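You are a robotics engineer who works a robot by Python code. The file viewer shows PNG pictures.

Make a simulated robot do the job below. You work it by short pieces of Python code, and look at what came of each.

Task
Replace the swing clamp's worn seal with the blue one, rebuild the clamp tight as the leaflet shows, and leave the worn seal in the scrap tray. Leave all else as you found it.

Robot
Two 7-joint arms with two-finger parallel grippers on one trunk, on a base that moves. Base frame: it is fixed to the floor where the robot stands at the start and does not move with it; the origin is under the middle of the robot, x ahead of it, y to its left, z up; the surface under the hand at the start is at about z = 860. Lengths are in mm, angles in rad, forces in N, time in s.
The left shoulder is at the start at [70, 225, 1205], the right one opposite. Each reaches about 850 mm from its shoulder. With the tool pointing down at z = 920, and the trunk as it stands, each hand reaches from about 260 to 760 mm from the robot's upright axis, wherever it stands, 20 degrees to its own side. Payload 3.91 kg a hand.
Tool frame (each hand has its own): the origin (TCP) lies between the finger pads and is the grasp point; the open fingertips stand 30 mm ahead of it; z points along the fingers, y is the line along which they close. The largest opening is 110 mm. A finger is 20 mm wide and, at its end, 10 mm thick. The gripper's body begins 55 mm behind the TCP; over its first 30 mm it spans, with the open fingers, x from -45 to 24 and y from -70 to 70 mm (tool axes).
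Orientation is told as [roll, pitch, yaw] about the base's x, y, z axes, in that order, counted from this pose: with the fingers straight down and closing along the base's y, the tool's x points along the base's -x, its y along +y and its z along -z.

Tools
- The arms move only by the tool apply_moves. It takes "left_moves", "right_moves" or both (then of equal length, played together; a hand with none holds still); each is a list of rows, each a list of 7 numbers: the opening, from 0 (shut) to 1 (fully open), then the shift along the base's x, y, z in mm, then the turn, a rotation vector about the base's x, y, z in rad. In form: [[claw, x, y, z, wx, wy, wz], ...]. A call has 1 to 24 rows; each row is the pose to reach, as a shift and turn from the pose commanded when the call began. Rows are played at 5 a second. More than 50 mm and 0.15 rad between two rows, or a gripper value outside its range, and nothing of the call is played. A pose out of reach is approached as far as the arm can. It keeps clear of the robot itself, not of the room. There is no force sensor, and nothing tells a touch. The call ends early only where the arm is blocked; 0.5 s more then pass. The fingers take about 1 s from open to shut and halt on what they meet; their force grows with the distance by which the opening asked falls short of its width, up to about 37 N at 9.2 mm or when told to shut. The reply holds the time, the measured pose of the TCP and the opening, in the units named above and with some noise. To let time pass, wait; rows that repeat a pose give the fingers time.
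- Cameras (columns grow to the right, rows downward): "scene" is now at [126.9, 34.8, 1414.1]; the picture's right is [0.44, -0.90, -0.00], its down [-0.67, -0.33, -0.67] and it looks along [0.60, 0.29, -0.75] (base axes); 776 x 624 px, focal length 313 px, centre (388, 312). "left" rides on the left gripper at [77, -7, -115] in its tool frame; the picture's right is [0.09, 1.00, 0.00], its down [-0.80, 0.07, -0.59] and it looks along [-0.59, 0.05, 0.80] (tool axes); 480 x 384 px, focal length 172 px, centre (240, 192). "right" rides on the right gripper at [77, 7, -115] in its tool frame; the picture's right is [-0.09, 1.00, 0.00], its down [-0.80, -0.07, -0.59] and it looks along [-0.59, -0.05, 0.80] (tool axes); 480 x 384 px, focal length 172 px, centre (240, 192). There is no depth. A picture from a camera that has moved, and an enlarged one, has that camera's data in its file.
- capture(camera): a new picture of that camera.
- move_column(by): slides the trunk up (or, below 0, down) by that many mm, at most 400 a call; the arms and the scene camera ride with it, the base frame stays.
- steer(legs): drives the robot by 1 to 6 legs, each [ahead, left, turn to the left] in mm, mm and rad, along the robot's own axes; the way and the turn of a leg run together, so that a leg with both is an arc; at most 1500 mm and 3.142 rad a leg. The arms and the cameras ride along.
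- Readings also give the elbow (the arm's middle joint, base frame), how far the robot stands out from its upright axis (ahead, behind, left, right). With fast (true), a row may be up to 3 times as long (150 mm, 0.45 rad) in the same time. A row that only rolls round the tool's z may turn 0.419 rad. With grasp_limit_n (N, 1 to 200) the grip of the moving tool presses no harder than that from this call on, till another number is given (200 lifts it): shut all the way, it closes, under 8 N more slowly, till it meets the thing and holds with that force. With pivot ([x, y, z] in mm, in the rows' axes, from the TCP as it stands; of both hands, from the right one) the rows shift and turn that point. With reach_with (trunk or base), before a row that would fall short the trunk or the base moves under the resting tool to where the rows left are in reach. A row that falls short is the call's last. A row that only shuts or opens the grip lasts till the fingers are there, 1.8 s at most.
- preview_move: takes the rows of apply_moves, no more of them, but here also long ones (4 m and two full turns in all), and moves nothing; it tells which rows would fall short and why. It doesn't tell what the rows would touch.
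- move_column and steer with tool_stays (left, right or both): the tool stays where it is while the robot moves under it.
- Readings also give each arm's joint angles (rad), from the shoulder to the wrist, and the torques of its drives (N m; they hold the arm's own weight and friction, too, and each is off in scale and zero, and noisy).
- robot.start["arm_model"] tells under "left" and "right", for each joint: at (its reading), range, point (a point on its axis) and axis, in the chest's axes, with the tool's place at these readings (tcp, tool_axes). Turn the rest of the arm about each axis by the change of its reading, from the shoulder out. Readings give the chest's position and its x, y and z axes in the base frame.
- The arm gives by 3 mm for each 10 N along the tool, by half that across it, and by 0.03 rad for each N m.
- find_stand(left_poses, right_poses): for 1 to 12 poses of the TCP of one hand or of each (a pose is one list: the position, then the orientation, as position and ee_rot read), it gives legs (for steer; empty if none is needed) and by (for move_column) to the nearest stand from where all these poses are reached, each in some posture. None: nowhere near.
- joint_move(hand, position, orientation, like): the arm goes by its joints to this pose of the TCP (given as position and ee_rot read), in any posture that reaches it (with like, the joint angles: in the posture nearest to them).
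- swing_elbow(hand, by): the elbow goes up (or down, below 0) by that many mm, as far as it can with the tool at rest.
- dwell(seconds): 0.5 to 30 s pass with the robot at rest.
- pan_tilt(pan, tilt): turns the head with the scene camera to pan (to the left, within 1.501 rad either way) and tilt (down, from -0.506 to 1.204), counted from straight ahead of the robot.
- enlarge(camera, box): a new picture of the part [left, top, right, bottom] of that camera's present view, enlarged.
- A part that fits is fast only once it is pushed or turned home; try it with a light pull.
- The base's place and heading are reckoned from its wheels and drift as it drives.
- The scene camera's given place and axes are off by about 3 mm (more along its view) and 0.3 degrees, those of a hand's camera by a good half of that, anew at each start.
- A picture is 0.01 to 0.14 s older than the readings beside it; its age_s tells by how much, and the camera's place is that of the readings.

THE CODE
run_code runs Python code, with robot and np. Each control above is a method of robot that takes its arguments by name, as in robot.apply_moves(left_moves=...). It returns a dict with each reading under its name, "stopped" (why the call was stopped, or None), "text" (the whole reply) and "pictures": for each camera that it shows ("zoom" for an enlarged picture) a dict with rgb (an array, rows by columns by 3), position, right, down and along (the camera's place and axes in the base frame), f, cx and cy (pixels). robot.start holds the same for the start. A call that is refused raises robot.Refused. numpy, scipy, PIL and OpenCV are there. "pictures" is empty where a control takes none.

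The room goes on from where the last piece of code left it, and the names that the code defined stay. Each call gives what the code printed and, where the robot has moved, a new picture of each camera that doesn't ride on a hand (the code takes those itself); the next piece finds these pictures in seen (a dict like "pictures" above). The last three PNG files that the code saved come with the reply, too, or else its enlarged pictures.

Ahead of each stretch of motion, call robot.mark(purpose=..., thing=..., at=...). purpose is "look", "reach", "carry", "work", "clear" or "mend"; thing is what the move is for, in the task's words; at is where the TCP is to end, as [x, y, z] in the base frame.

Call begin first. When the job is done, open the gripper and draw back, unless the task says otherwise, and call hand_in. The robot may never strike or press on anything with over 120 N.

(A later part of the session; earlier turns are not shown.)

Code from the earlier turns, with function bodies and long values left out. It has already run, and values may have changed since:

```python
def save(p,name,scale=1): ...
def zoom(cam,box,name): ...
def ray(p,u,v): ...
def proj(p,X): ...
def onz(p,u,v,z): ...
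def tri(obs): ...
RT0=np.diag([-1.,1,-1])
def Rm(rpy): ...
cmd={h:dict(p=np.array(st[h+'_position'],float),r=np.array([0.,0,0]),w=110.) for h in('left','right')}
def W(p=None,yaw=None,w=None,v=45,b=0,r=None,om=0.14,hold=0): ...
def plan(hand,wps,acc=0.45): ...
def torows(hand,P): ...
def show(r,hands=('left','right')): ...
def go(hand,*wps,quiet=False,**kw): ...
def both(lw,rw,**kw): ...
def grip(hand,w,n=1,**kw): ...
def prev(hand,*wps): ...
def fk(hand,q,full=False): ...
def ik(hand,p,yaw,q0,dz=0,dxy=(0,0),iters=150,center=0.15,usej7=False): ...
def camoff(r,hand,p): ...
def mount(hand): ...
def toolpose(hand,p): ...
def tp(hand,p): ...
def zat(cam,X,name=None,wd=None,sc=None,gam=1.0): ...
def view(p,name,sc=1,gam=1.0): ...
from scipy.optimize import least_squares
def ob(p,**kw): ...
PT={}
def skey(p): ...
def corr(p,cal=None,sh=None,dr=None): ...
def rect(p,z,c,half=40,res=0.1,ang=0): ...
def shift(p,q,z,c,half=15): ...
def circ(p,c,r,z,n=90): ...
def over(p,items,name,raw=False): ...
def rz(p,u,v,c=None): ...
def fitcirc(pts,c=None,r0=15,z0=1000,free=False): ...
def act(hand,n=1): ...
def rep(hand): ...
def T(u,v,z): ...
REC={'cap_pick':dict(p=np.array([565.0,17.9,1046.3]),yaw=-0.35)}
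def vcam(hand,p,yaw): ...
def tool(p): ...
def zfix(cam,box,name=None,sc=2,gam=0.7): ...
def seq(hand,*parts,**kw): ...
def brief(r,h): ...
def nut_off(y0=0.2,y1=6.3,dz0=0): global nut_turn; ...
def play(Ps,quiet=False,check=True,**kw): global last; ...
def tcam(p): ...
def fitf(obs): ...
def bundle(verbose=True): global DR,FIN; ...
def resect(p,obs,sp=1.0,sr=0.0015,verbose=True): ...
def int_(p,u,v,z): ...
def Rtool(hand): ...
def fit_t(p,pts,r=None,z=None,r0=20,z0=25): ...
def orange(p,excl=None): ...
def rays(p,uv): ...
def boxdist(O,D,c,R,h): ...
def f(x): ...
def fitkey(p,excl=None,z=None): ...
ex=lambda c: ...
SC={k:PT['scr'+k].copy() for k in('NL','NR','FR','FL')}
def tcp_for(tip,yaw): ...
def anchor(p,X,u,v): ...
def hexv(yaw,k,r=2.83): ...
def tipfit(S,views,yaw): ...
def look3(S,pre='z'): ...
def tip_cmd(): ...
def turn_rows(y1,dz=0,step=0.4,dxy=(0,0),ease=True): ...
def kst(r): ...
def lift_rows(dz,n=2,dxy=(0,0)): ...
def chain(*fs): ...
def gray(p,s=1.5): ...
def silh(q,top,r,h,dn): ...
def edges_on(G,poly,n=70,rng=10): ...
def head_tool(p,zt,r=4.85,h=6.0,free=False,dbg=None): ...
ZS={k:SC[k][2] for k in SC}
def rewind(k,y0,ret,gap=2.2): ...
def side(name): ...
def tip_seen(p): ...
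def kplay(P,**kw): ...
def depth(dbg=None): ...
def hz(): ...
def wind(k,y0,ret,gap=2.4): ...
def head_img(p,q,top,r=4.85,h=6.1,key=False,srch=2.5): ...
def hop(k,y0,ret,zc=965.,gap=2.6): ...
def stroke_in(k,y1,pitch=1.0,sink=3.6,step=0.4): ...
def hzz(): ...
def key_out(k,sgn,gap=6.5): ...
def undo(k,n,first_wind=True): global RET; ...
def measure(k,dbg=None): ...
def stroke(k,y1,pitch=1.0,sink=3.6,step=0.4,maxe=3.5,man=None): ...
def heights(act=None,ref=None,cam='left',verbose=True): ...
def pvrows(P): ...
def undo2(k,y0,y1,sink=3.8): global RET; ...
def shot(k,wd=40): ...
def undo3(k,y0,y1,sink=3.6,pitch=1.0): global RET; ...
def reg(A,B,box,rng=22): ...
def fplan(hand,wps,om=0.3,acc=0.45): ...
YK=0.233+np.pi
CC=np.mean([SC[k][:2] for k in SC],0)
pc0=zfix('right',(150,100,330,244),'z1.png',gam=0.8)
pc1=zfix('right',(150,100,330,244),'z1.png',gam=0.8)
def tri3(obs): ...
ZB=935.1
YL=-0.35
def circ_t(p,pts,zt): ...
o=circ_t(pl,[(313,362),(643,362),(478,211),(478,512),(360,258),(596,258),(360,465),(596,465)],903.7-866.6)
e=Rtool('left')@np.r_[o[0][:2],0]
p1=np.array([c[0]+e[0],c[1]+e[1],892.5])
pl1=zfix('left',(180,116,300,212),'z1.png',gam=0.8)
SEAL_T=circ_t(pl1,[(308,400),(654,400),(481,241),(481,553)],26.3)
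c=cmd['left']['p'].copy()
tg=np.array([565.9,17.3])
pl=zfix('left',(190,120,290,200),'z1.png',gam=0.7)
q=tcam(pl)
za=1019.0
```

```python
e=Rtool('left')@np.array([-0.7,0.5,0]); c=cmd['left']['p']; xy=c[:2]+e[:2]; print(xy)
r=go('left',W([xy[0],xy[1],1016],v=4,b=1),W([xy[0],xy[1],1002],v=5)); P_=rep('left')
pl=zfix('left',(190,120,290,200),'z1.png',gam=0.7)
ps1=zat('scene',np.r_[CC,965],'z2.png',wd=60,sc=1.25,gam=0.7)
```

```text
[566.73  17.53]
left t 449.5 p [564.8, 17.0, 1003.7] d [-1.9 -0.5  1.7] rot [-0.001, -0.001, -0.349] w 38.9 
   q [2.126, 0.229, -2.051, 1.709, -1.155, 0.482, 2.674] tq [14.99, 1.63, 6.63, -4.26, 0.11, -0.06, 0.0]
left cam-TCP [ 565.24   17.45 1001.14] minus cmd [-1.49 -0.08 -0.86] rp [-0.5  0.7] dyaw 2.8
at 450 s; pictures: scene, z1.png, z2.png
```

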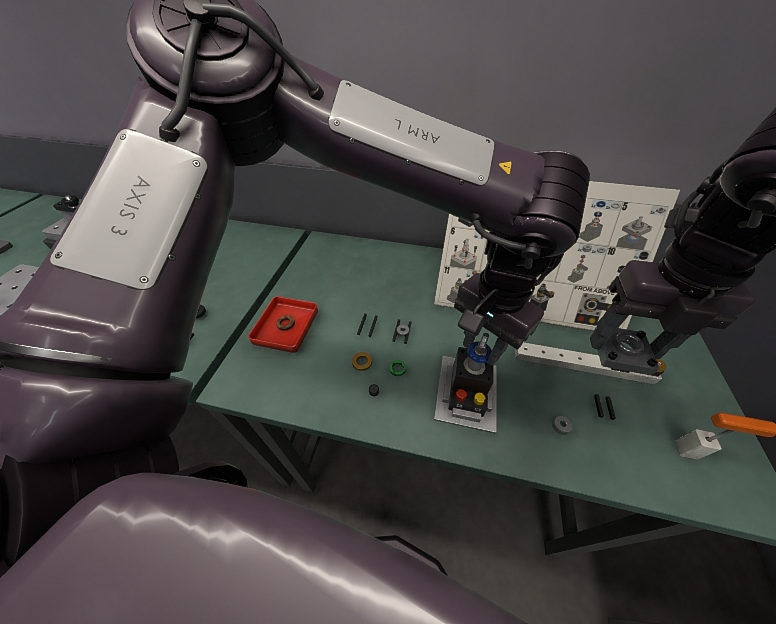

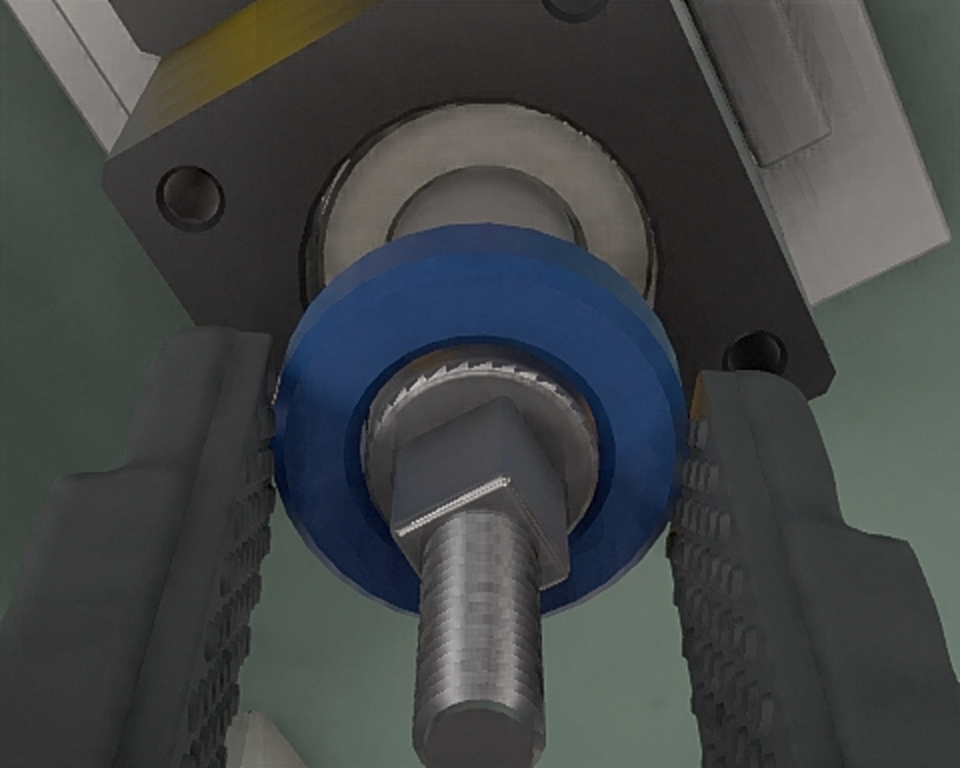

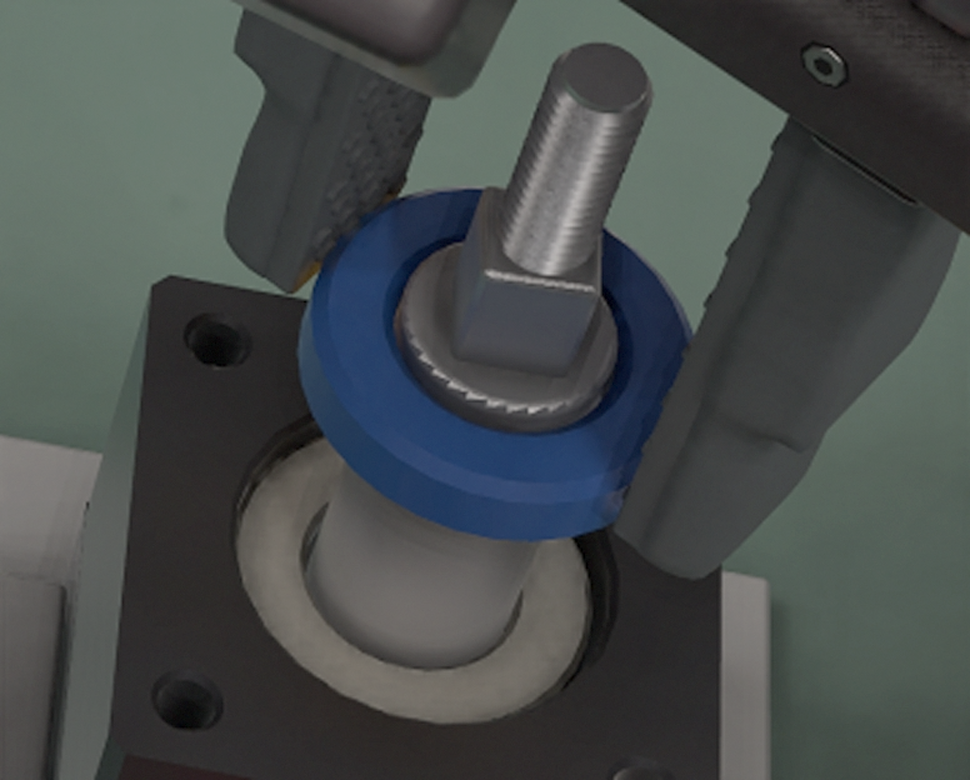

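```python
r=go('left',W([566.4,17.5,972],v=12,b=2),W([566.4,17.5,965.6],v=4)); P_=rep('left')
pl=zfix('left',(160,110,320,238),'z1.png',gam=0.7)
ps1=zat('scene',np.r_[CC,950],'z2.png',wd=60,sc=1.25,gam=0.7)
pr1=zat('right',np.r_[CC,950],'z3.png',wd=80,sc=2,gam=0.7)
```

```text
left t 451.0 p [564.3, 16.9, 967.8] d [-2.1 -0.6  2.2] rot [-0.002, -0.002, -0.351] w 38.9 
   q [2.051, 0.22, -2.075, 1.703, -1.121, 0.408, 2.681] tq [14.88, 1.24, 6.48, -4.1, -0.03, 0.15, -0.05]
left cam-TCP [564.7   16.32 965.31] minus cmd [-1.7  -1.18 -0.29] rp [-0.2 -0.1] dyaw 1.0
at 451 s; pictures: scene, z1.png, z2.png, z3.png
```

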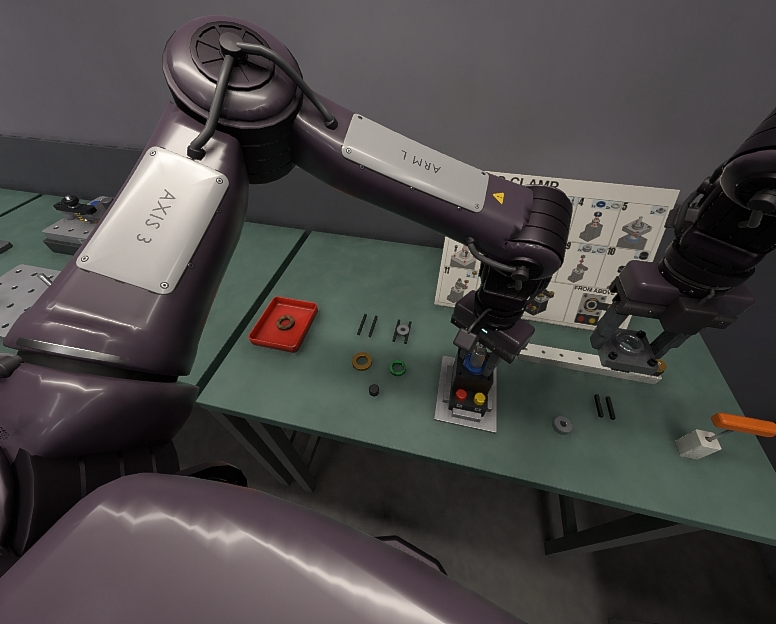

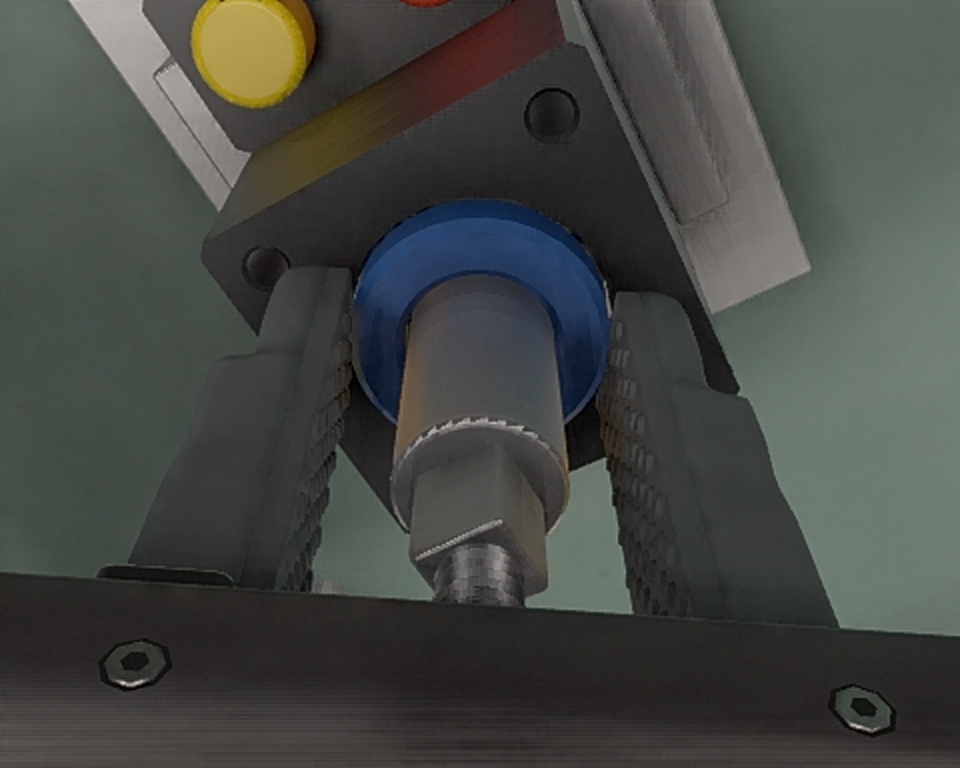

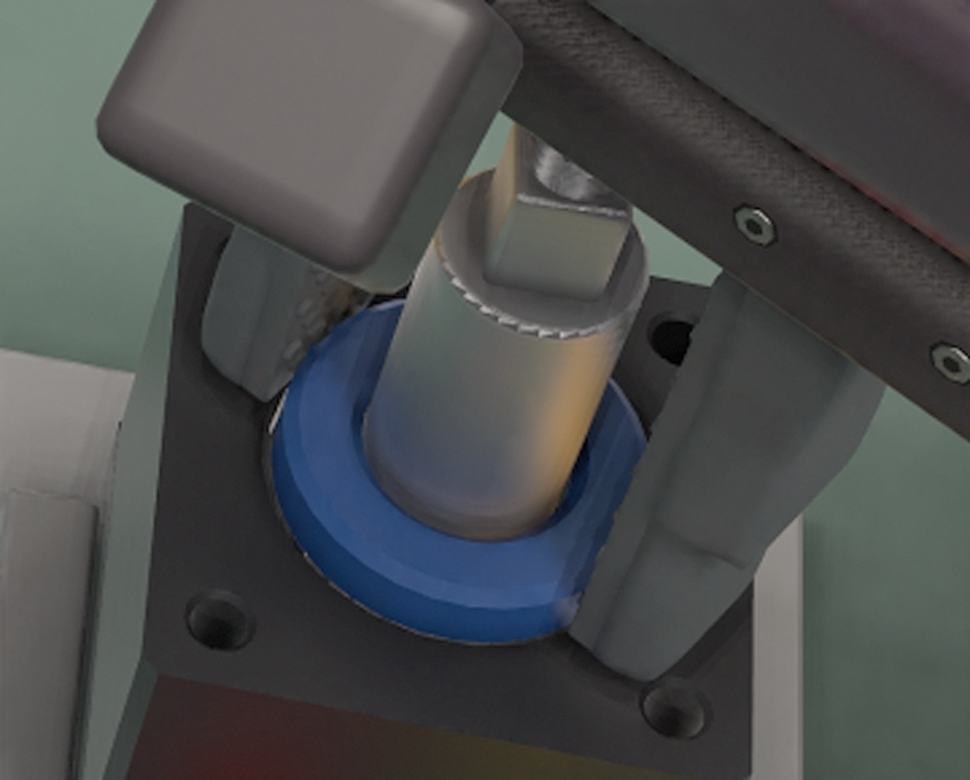

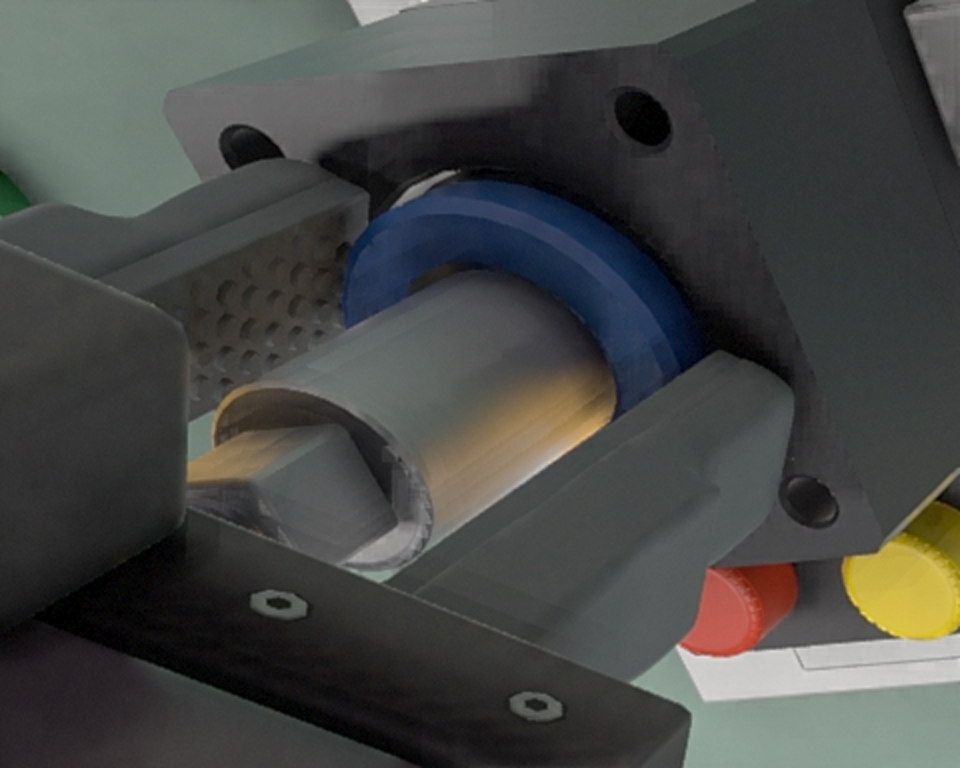

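```python
c=cmd['left']['p'].copy(); WAIT=np.array([520.04,227.41,1005.])
robot.mark(purpose='clear',thing='blue seal',at=[float(v) for v in WAIT])
r=seq('left',('g',48),[W([c[0],c[1],1072],v=30,b=14),W([535,157,1068],b=40,yaw=-0.2),W(WAIT,yaw=-0.1)],acc=0.45)
pr=zat('right',np.r_[CC,945],'z1.png',wd=90,sc=2,gam=0.7)
pl=zat('left',np.r_[CC,945],'z2.png',wd=130,sc=2,gam=0.6)
ps=zat('scene',np.r_[CC,955],'z3.png',wd=75,sc=1.25,gam=0.7)
```

```text
left t 454.3 p [518.8, 230.2, 1005.6] d [-1.2  2.8  0.6] rot [-0.005, 0.001, -0.102] w 47.7 
   q [2.33, 0.89, -2.262, 2.077, -1.29, 0.363, 2.548] tq [11.64, -4.46, 7.23, -3.66, 0.01, 0.02, 0.06]
at 454 s; pictures: scene, z1.png, z2.png, z3.png
```

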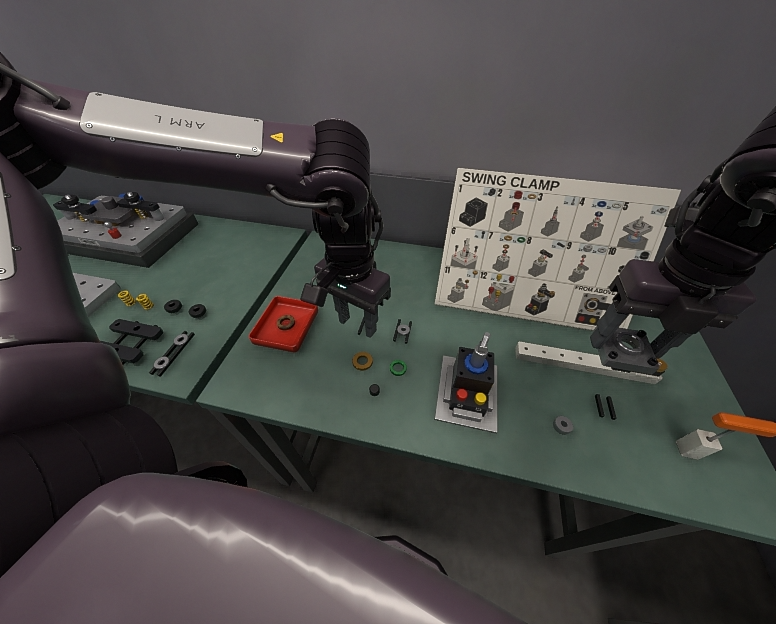

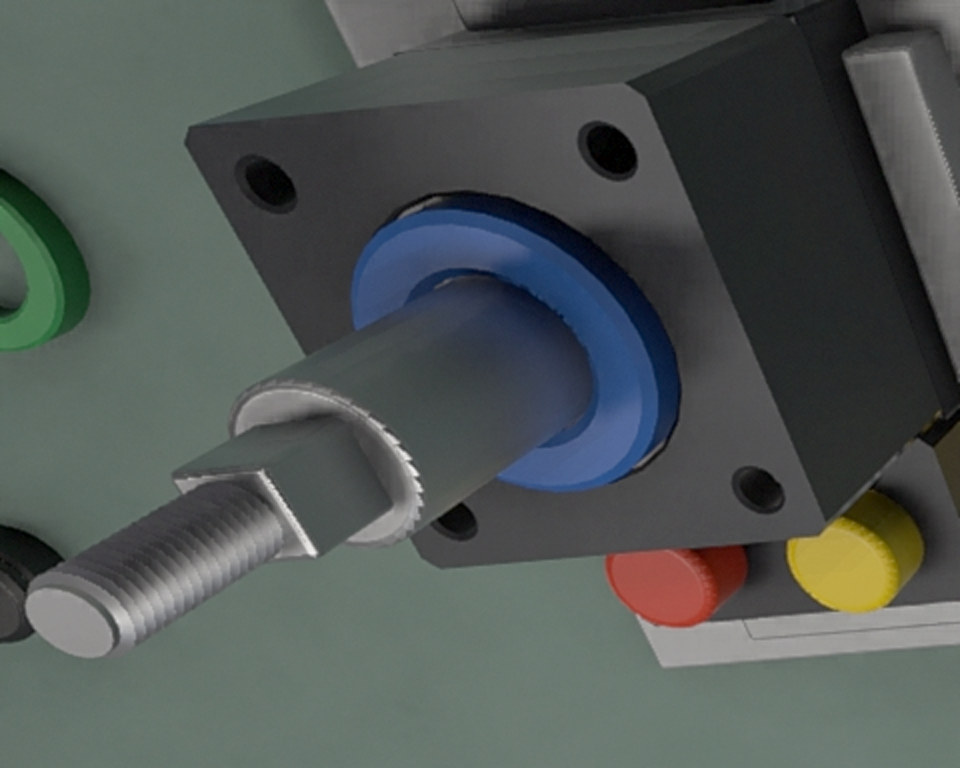

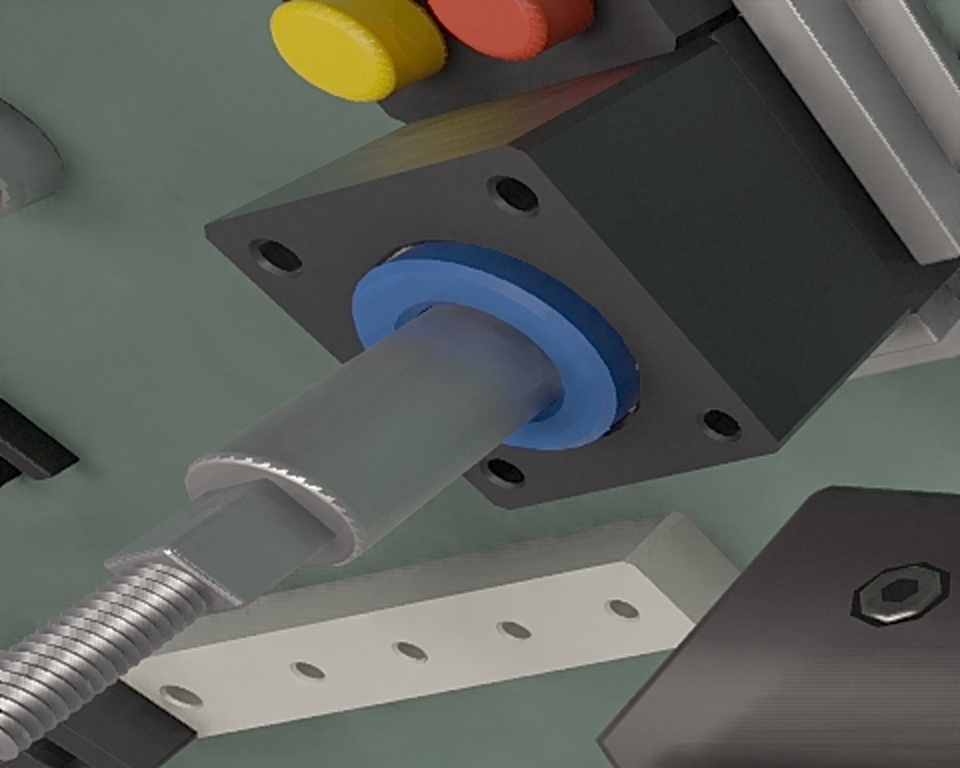

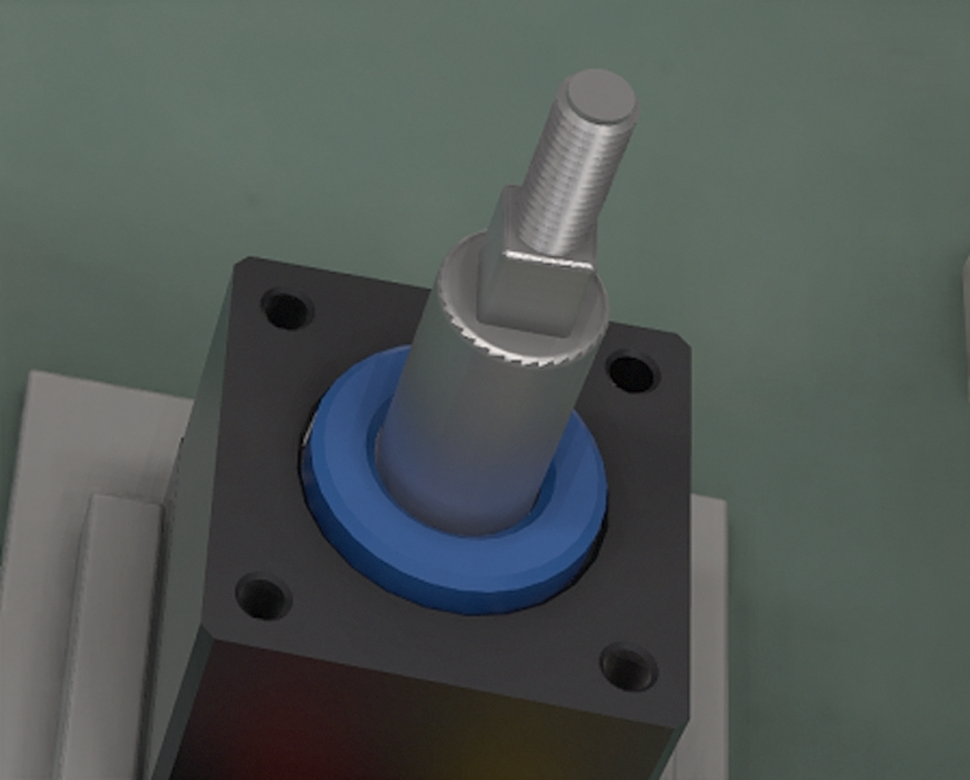

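```python
pc2=zfix('right',(150,100,330,244),gam=0.8)
print('cover shift in hand, px',reg(pc1['rgb'],pc2['rgb'],(270,225,360,315),rng=15),reg(pc1['rgb'],pc2['rgb'],(585,455,670,535),rng=15))
cp=REC['cover_pick']['p']
robot.mark(purpose='carry',thing='cover',at=[float(v) for v in cp])
r=go('right',W([cp[0]-0.6,cp[1]+0.3,1082],v=35,b=10),W([cp[0]-0.6,cp[1]+0.3,1017],v=16)); rep('right')
pc3=zfix('right',(190,120,290,200),'z1.png',gam=0.8)
pl1=zat('left',np.r_[CC,970],'z2.png',wd=160,sc=2,gam=0.7)
p2=zat('scene',np.r_[CC,975],'z3.png',wd=90,sc=1.25,gam=0.7)
```

```text
cover shift in hand, px (array([1.25, 0.25]), 0.8) (array([-0.5 ,  0.25]), 0.89)
right t 457.0 p [563.5, 18.2, 1015.6] d [-2.1  1.4 -1.4] rot [0.002, -0.003, -2.91] w 64.1 
   q [2.149, 0.051, -2.042, 1.576, -1.133, 0.572, -0.288] tq [17.7, 2.34, 7.65, -4.18, -0.12, -0.26, -0.22]
right cam-TCP [ 566.59   18.59 1015.74] minus cmd [ 0.98  1.76 -1.26] rp [ 2.7 -3.3] dyaw 0.2
at 457 s; pictures: scene, z1.png, z2.png, z3.png
```

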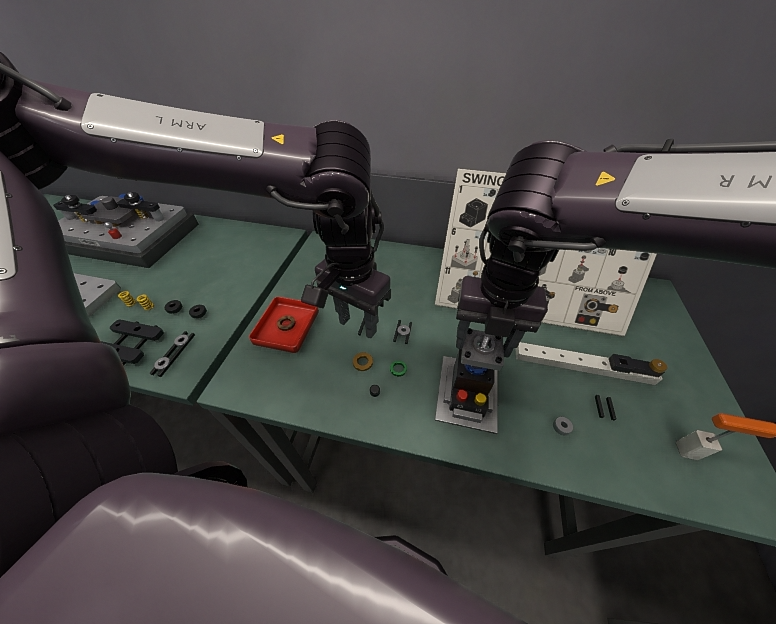

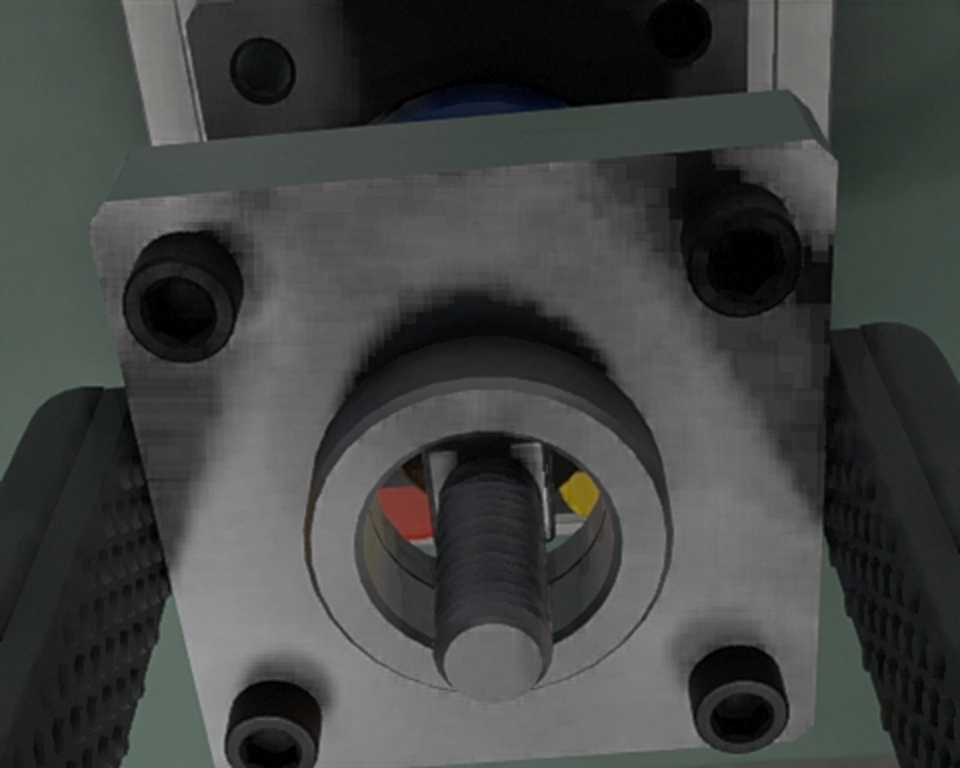

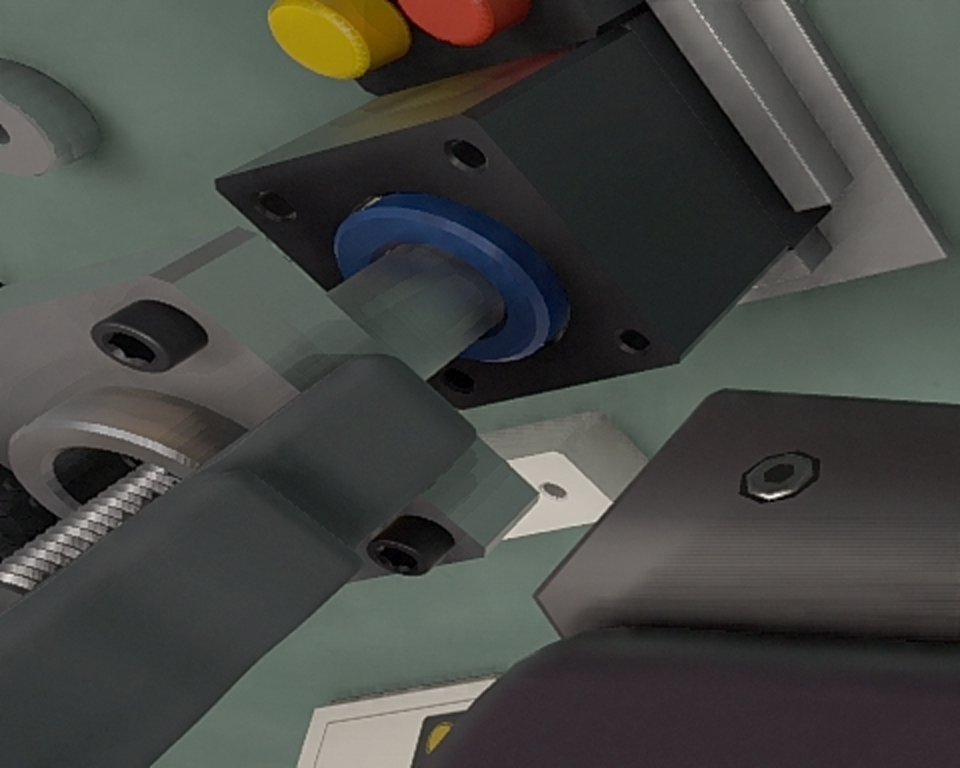

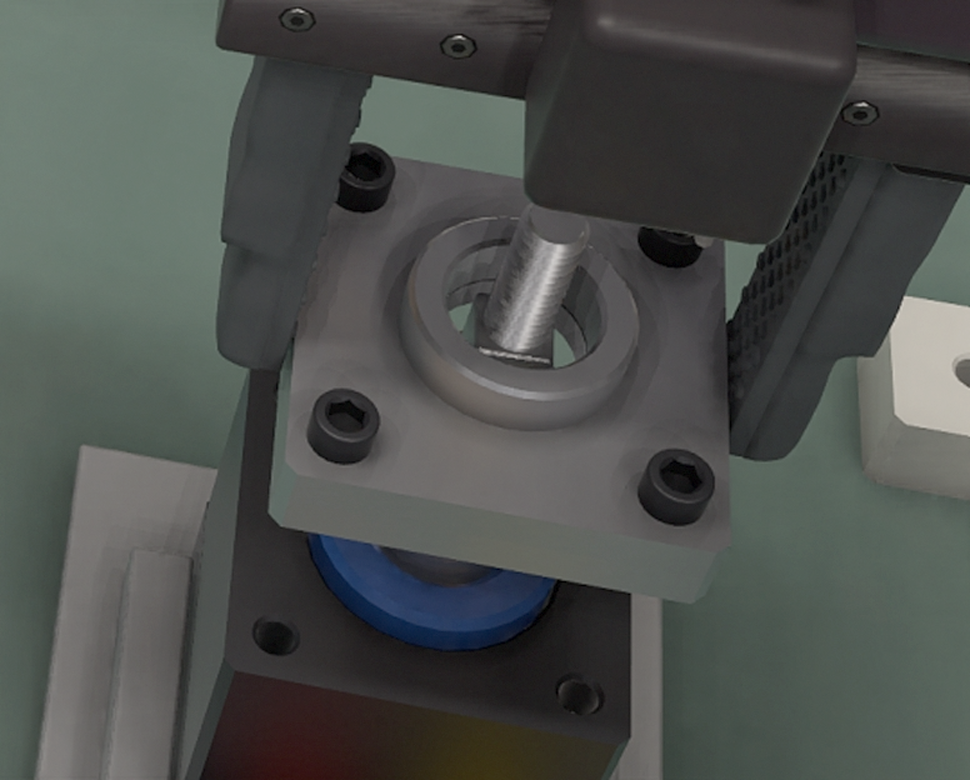

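```python
q=tcam(pc3); za=1016.0
print('boss',circ_t(pc3,[(309,535),(669,530),(490,389),(360,432),(620,428),(360,642),(622,635)],971.3-959.4))
print('bore',circ_t(pc3,[(355,545),(623,540),(490,430),(400,625),(585,618)],971.3-959.4))
print('stud',onz(q,492,662,za-1022.0))
A,B=onz(q,263,70,za-ZB),onz(q,680,32,za-ZB); print('body holes',A,B,(A+B)/2-[23.9,0,0],np.linalg.norm(A-B),np.arctan2(B[0]-A[0],B[1]-A[1]))
S_=np.array([onz(q,u,v,971.3-955.2) for u,v in [(180,307),(744,263),(271,745),(741,711)]]); print(S_,S_.mean(0))
E=np.array([onz(q,u,v,971.3-949.3) for u,v in [(104,201),(816,140)]]); print(E,np.arctan2(E[1,0]-E[0,0],E[1,1]-E[0,1]))
```

```text
boss (array([-0.9 ,  0.18, 16.08]), np.float64(0.44))
bore (array([-0.96,  0.14, 11.96]), np.float64(0.17))
stud [-0.95  0.31 -6.  ]
body holes [ 23.54 -23.79  80.9 ] [23.65 24.49 80.9 ] [-0.3   0.35 80.9 ] 48.276854534298586 0.002226158675877546
[[ 22.47 -24.21  16.1 ]
 [ 22.29  23.45  16.1 ]
 [-25.14 -24.13  16.1 ]
 [-24.88  23.61  16.1 ]] [-1.31 -0.32 16.1 ]
[[ 30.04 -30.15  22.  ]
 [ 30.07  30.11  22.  ]] 0.0004986225058493199
at 457 s; pictures: none, as the robot has not moved
```

```python
e=Rtool('right')@np.array([0.4,0.3,0]); c=cmd['right']['p']; xy=c[:2]+e[:2]; print(xy)
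r=go('right',W([xy[0],xy[1],1005],v=5,b=2),W([xy[0],xy[1],981],v=9)); rep('right')
pc4=zfix('right',(180,110,300,206),'z1.png',gam=0.8)
pl1=zat('left',np.r_[CC,945],'z2.png',wd=130,sc=2,gam=0.6)
p2=zat('scene',np.r_[CC,950],'z3.png',wd=75,sc=1.25,gam=0.7)
```

```text
[566.07  16.63]
right t 458.6 p [566.0, 17.9, 981.4] d [-0.1  1.3  0.4] rot [0.002, -0.003, -2.91] w 64.1 
   q [2.079, 0.04, -2.07, 1.574, -1.094, 0.504, -0.278] tq [18.12, 2.72, 7.47, -3.85, 0.05, -0.24, -0.21]
right cam-TCP [567.27  17.48 980.65] minus cmd [ 1.2   0.85 -0.35] rp [ 2.7 -3.5] dyaw 0.3
at 459 s; pictures: scene, z1.png, z2.png, z3.png
```

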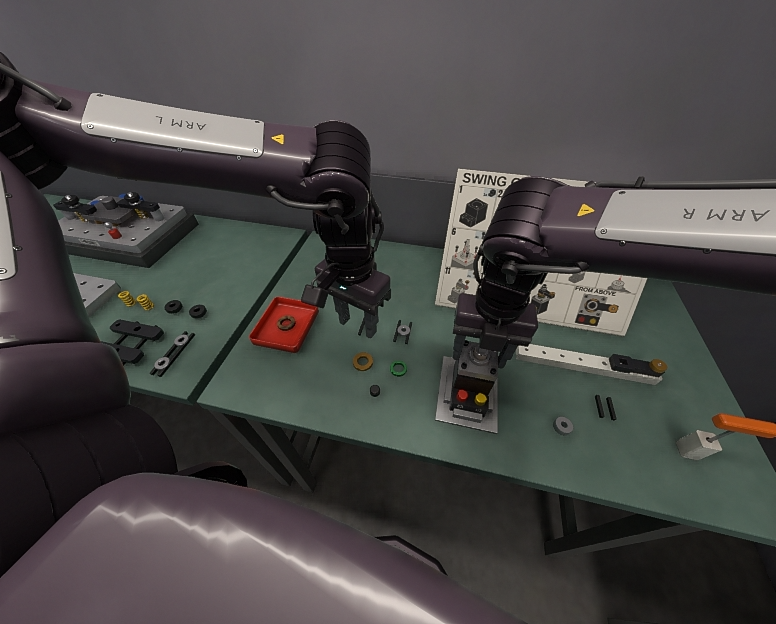

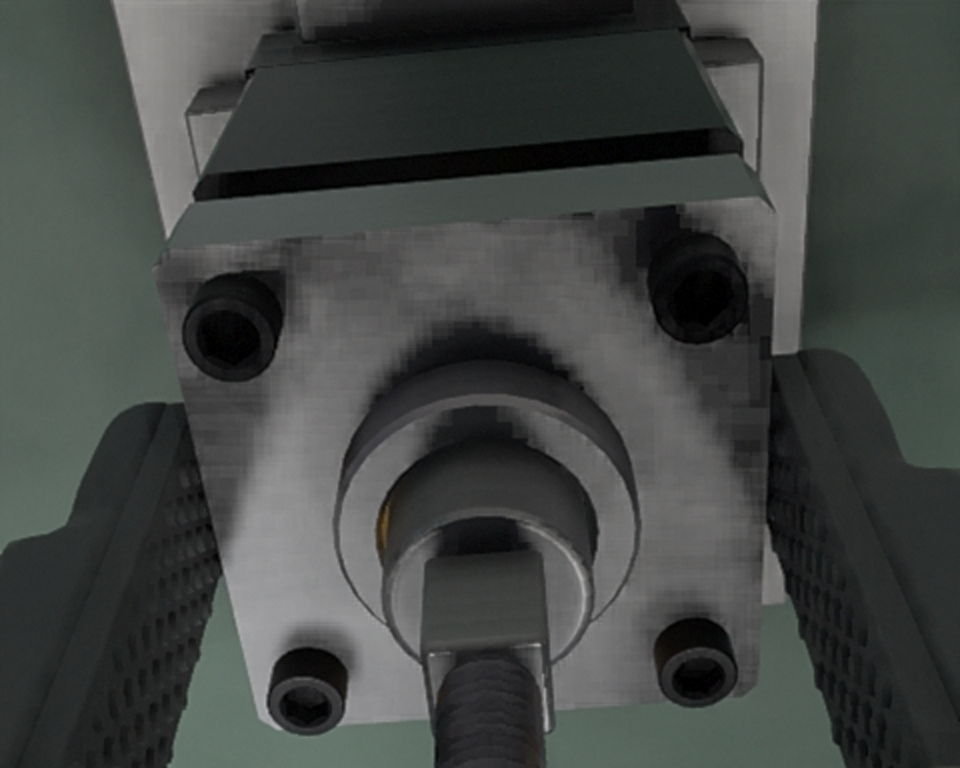

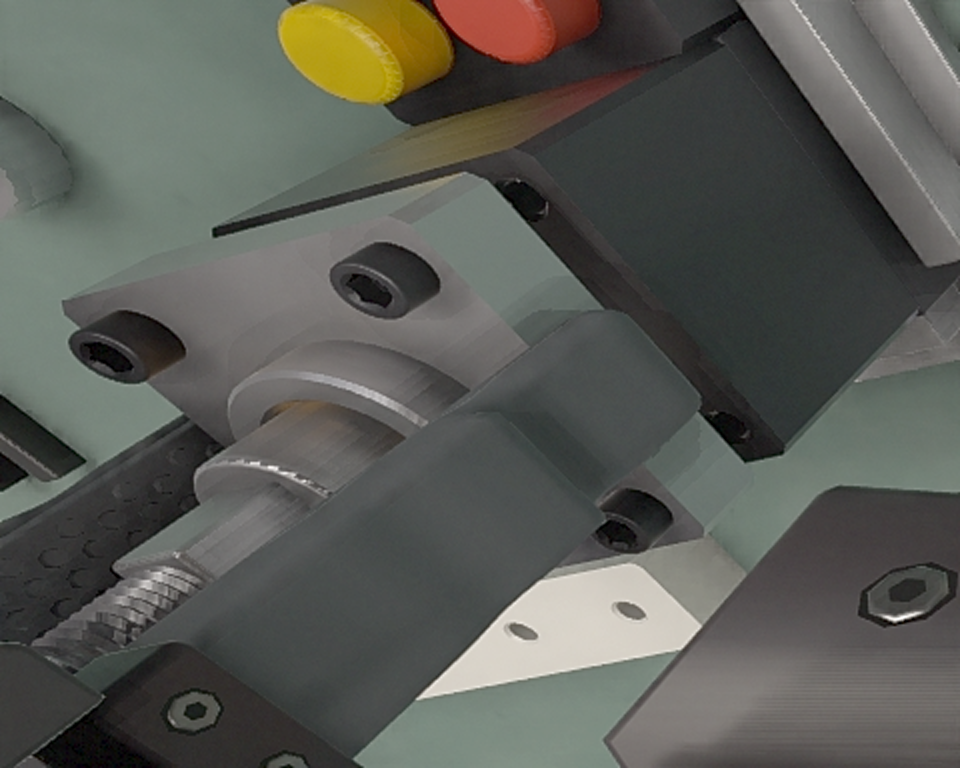

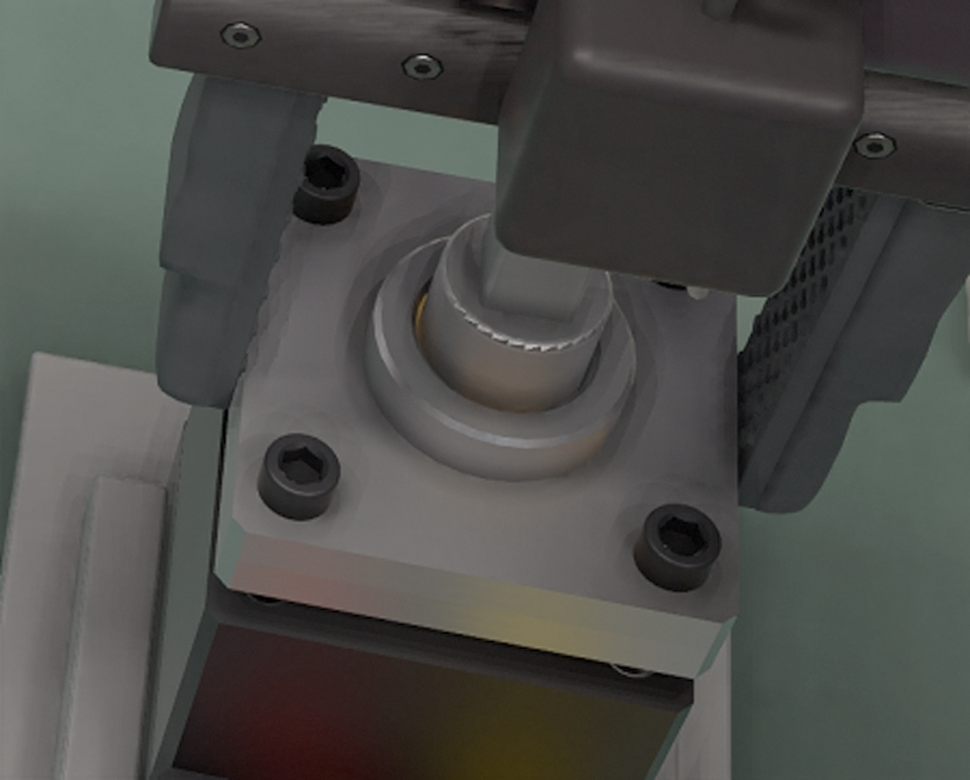

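```python
q=tcam(pc4); za=980.9
for nm,pts,z in (('body',[(206,174),(727,128)],za-ZB),('cover bottom',[(196,202),(741,153)],36.1),('cover top',[(167,251),(760,196)],22.0)):
    E=np.array([onz(q,u,v,z) for u,v in pts]); print(nm,E[:,:2].round(2).tolist(),E.mean(0),round(np.arctan2(E[1,0]-E[0,0],E[1,1]-E[0,1]),4))
q0=tcam(pc0)
for nm,pts,z in (('before: cover bottom',[(285,189),(654,156)],36.1),('before: body low',[(318,113),(613,84)],971.3-880),):
    E=np.array([onz(q0,u,v,z) for u,v in pts]); print(nm,E[:,:2].round(2).tolist(),E.mean(0))
E=np.array([onz(q,u,v,za-880) for u,v in [(252,70),(683,28)]]); print('now body low',E.mean(0))
```

```text
body [[30.06, -29.92], [30.09, 30.26]] [30.08  0.17 45.8 ] 0.0005
cover bottom [[29.97, -29.49], [30.16, 30.37]] [30.07  0.44 36.1 ] 0.0031
cover top [[29.67, -30.2], [30.13, 30.11]] [29.9  -0.05 22.  ] 0.0076
before: cover bottom [[29.88, -30.46], [30.04, 30.37]] [29.96 -0.05 36.1 ]
before: body low [[28.21, -33.15], [28.65, 30.19]] [28.43 -1.48 91.3 ]
now body low [ 28.67  -0.19 100.9 ]
at 459 s; pictures: none, as the robot has not moved
```

```python
c=cmd['right']['p']
r=go('right',W([c[0],c[1],970.8],v=3.5)); rep('right')
pc5=zfix('right',(180,110,300,206),'z1.png',gam=0.8)
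pl1=zat('left',np.r_[CC,945],'z2.png',wd=130,sc=2,gam=0.6)
p2=zat('scene',np.r_[CC,950],'z3.png',wd=75,sc=1.25,gam=0.7)
```

```text
right t 459.5 p [565.6, 18.4, 971.5] d [-0.5  1.8  0.7] rot [0.0, -0.003, -2.91] w 63.7 
   q [2.059, 0.037, -2.079, 1.573, -1.084, 0.485, -0.274] tq [15.29, 1.67, 6.76, -2.59, 0.03, 0.05, -0.24]
right cam-TCP [566.35  18.27 971.39] minus cmd [0.28 1.65 0.59] rp [ 2.1 -2.7] dyaw 0.2
at 460 s; pictures: scene, z1.png, z2.png, z3.png
```

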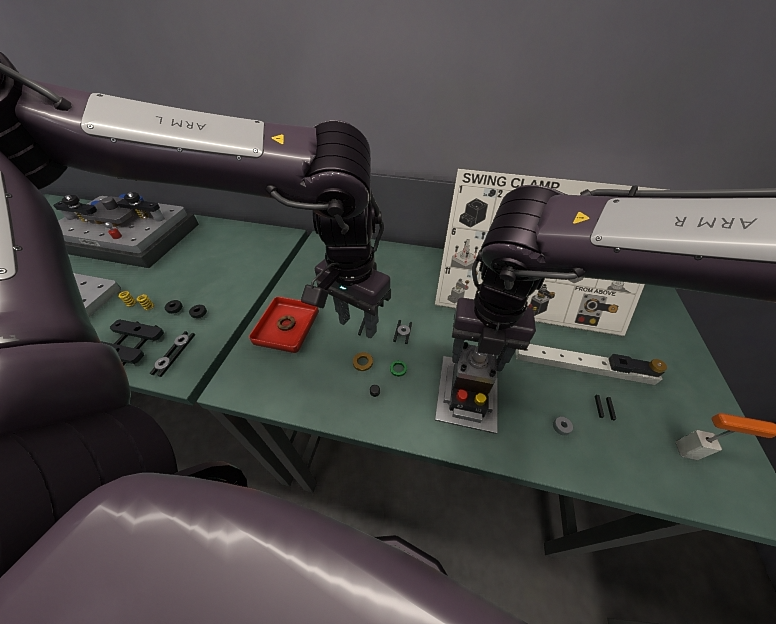

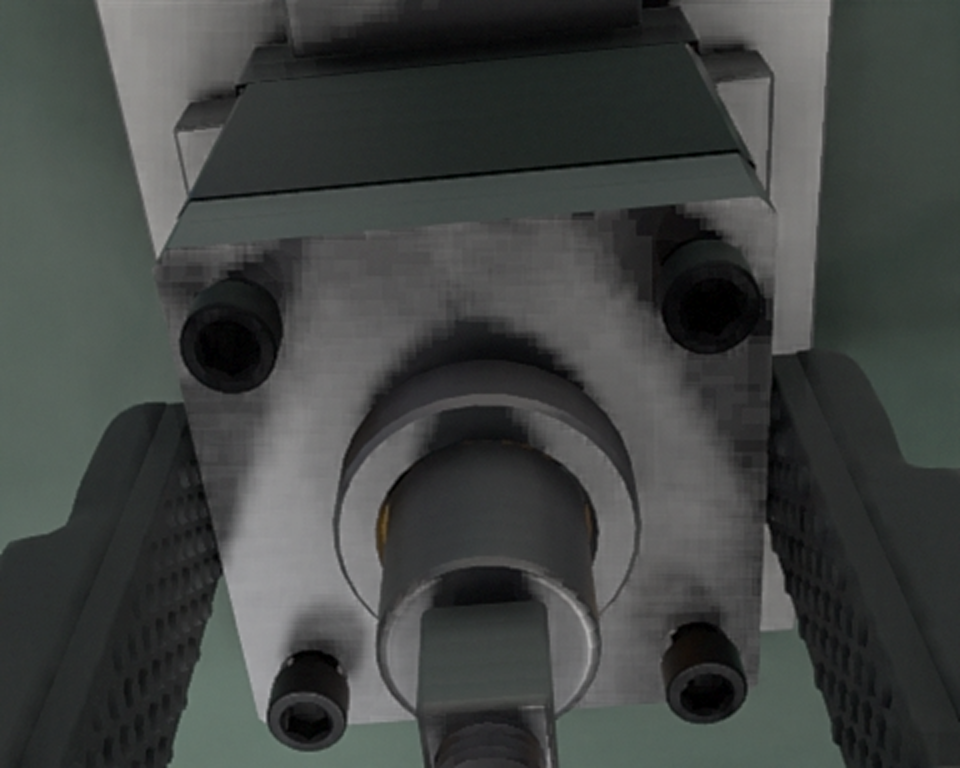

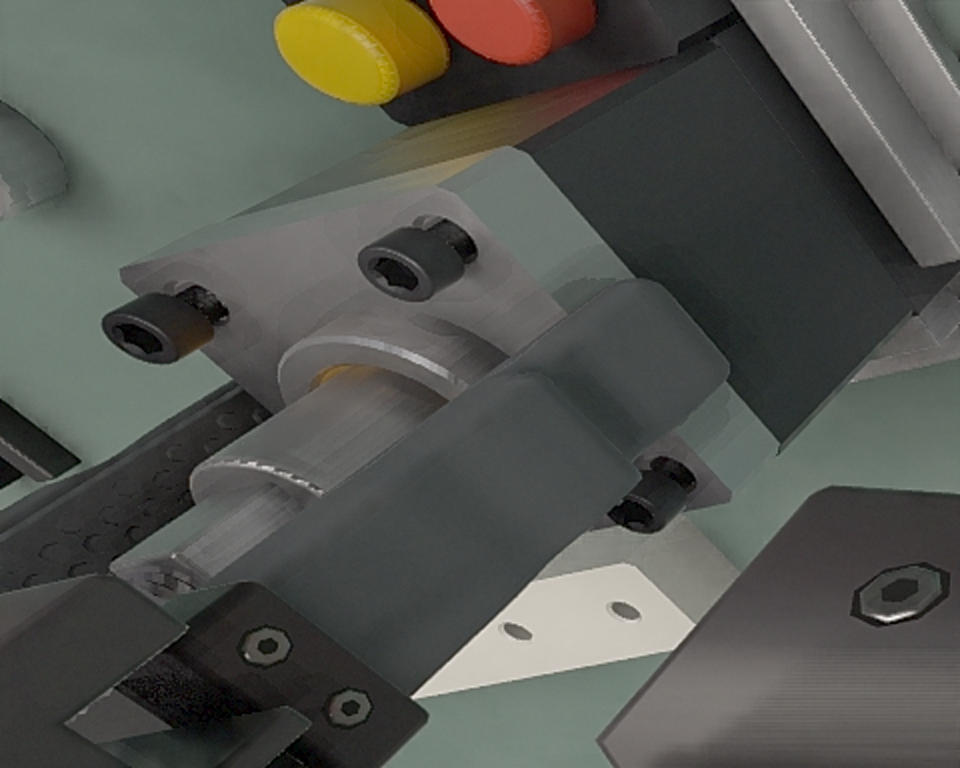

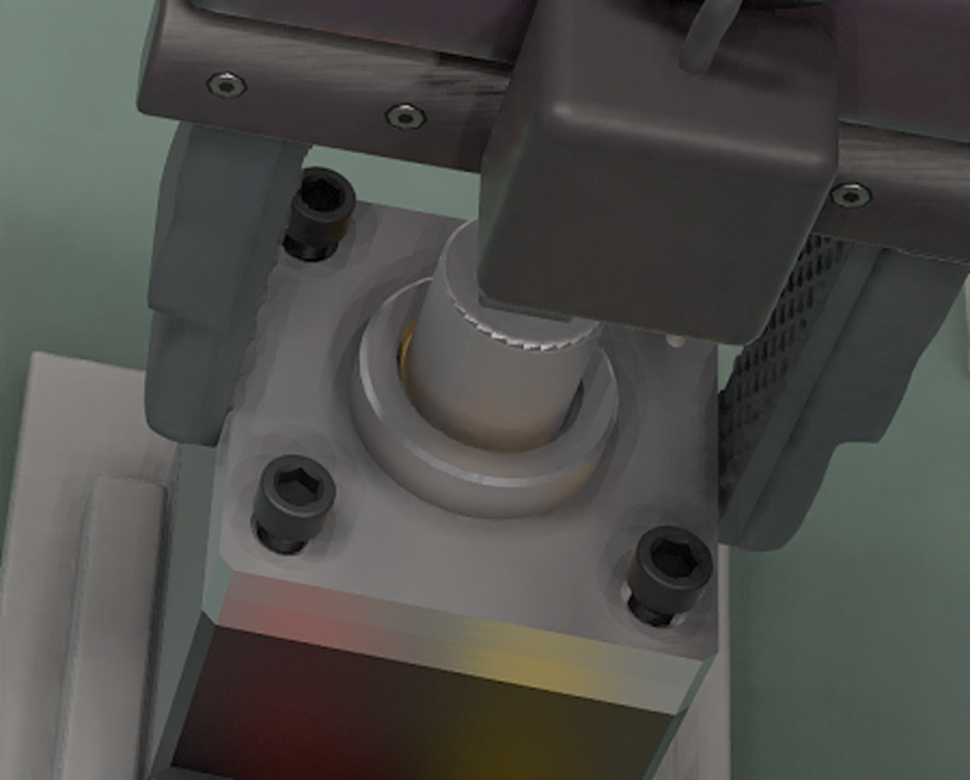

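```python
c=cmd['right']['p'].copy(); kp=REC['key_put1']['p'].copy()
robot.mark(purpose='clear',thing='cover',at=[float(c[0]),float(c[1]),1075.])
grip('right',76,quiet=True)
Rk=Rm([0,0,YK])@RT0; tgt=kp+Rk@np.array([-6.0,0.6,0]); tgt[2]=992
robot.mark(purpose='reach',thing='hex key',at=[float(tgt[0]),float(tgt[1]),976.5])
r=go('right',W([c[0],c[1],1078],v=28,b=14),W([tgt[0],tgt[1],1070],yaw=YK,w=88,b=40),W(tgt,v=24)); rep('right')
pk=zfix('right',(150,90,330,234),'z1.png'); 
pk2=zfix('right',(210,122,270,170),'z2.png')
ps=zat('scene',np.r_[CC,955],'z3.png',wd=75,sc=1.25,gam=0.7)
for k in ZS: ZS[k]=SC[k][2]+4.6
h=heights(cam='scene'); h=heights()
```

```text
right t 465.1 p [606.9, -352.4, 992.3] d [-0.1  0.7  0.3] rot [-0.003, -0.005, -2.905] w 88.0 
   q [2.236, 0.852, -2.388, 1.618, -1.267, 0.405, -1.155] tq [15.89, -5.23, 7.5, -2.2, -0.21, -0.18, -0.26]
right cam-TCP [ 608.92 -353.47  991.06] minus cmd [ 1.96 -0.34 -0.94] rp [-2.5 -3.2] dyaw 3.3
   NL: up 4.46 (lat -0.10 fit 0.5/91)   NR: up 4.56 (lat -0.09 fit 0.5/92)   FR: up 4.72 (lat -0.00 fit 0.5/89)   FL: up 4.66 (lat 0.19 fit 0.4/90)
   NL: up 4.61 (lat -0.12 fit 0.0/92)   NR: up 4.47 (lat -0.03 fit 0.4/92)   FR: up 4.72 (lat 0.01 fit 0.4/67)   FL: up 4.67 (lat 0.13 fit 0.5/93)
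at 465 s; pictures: scene, z1.png, z2.png, z3.png
```

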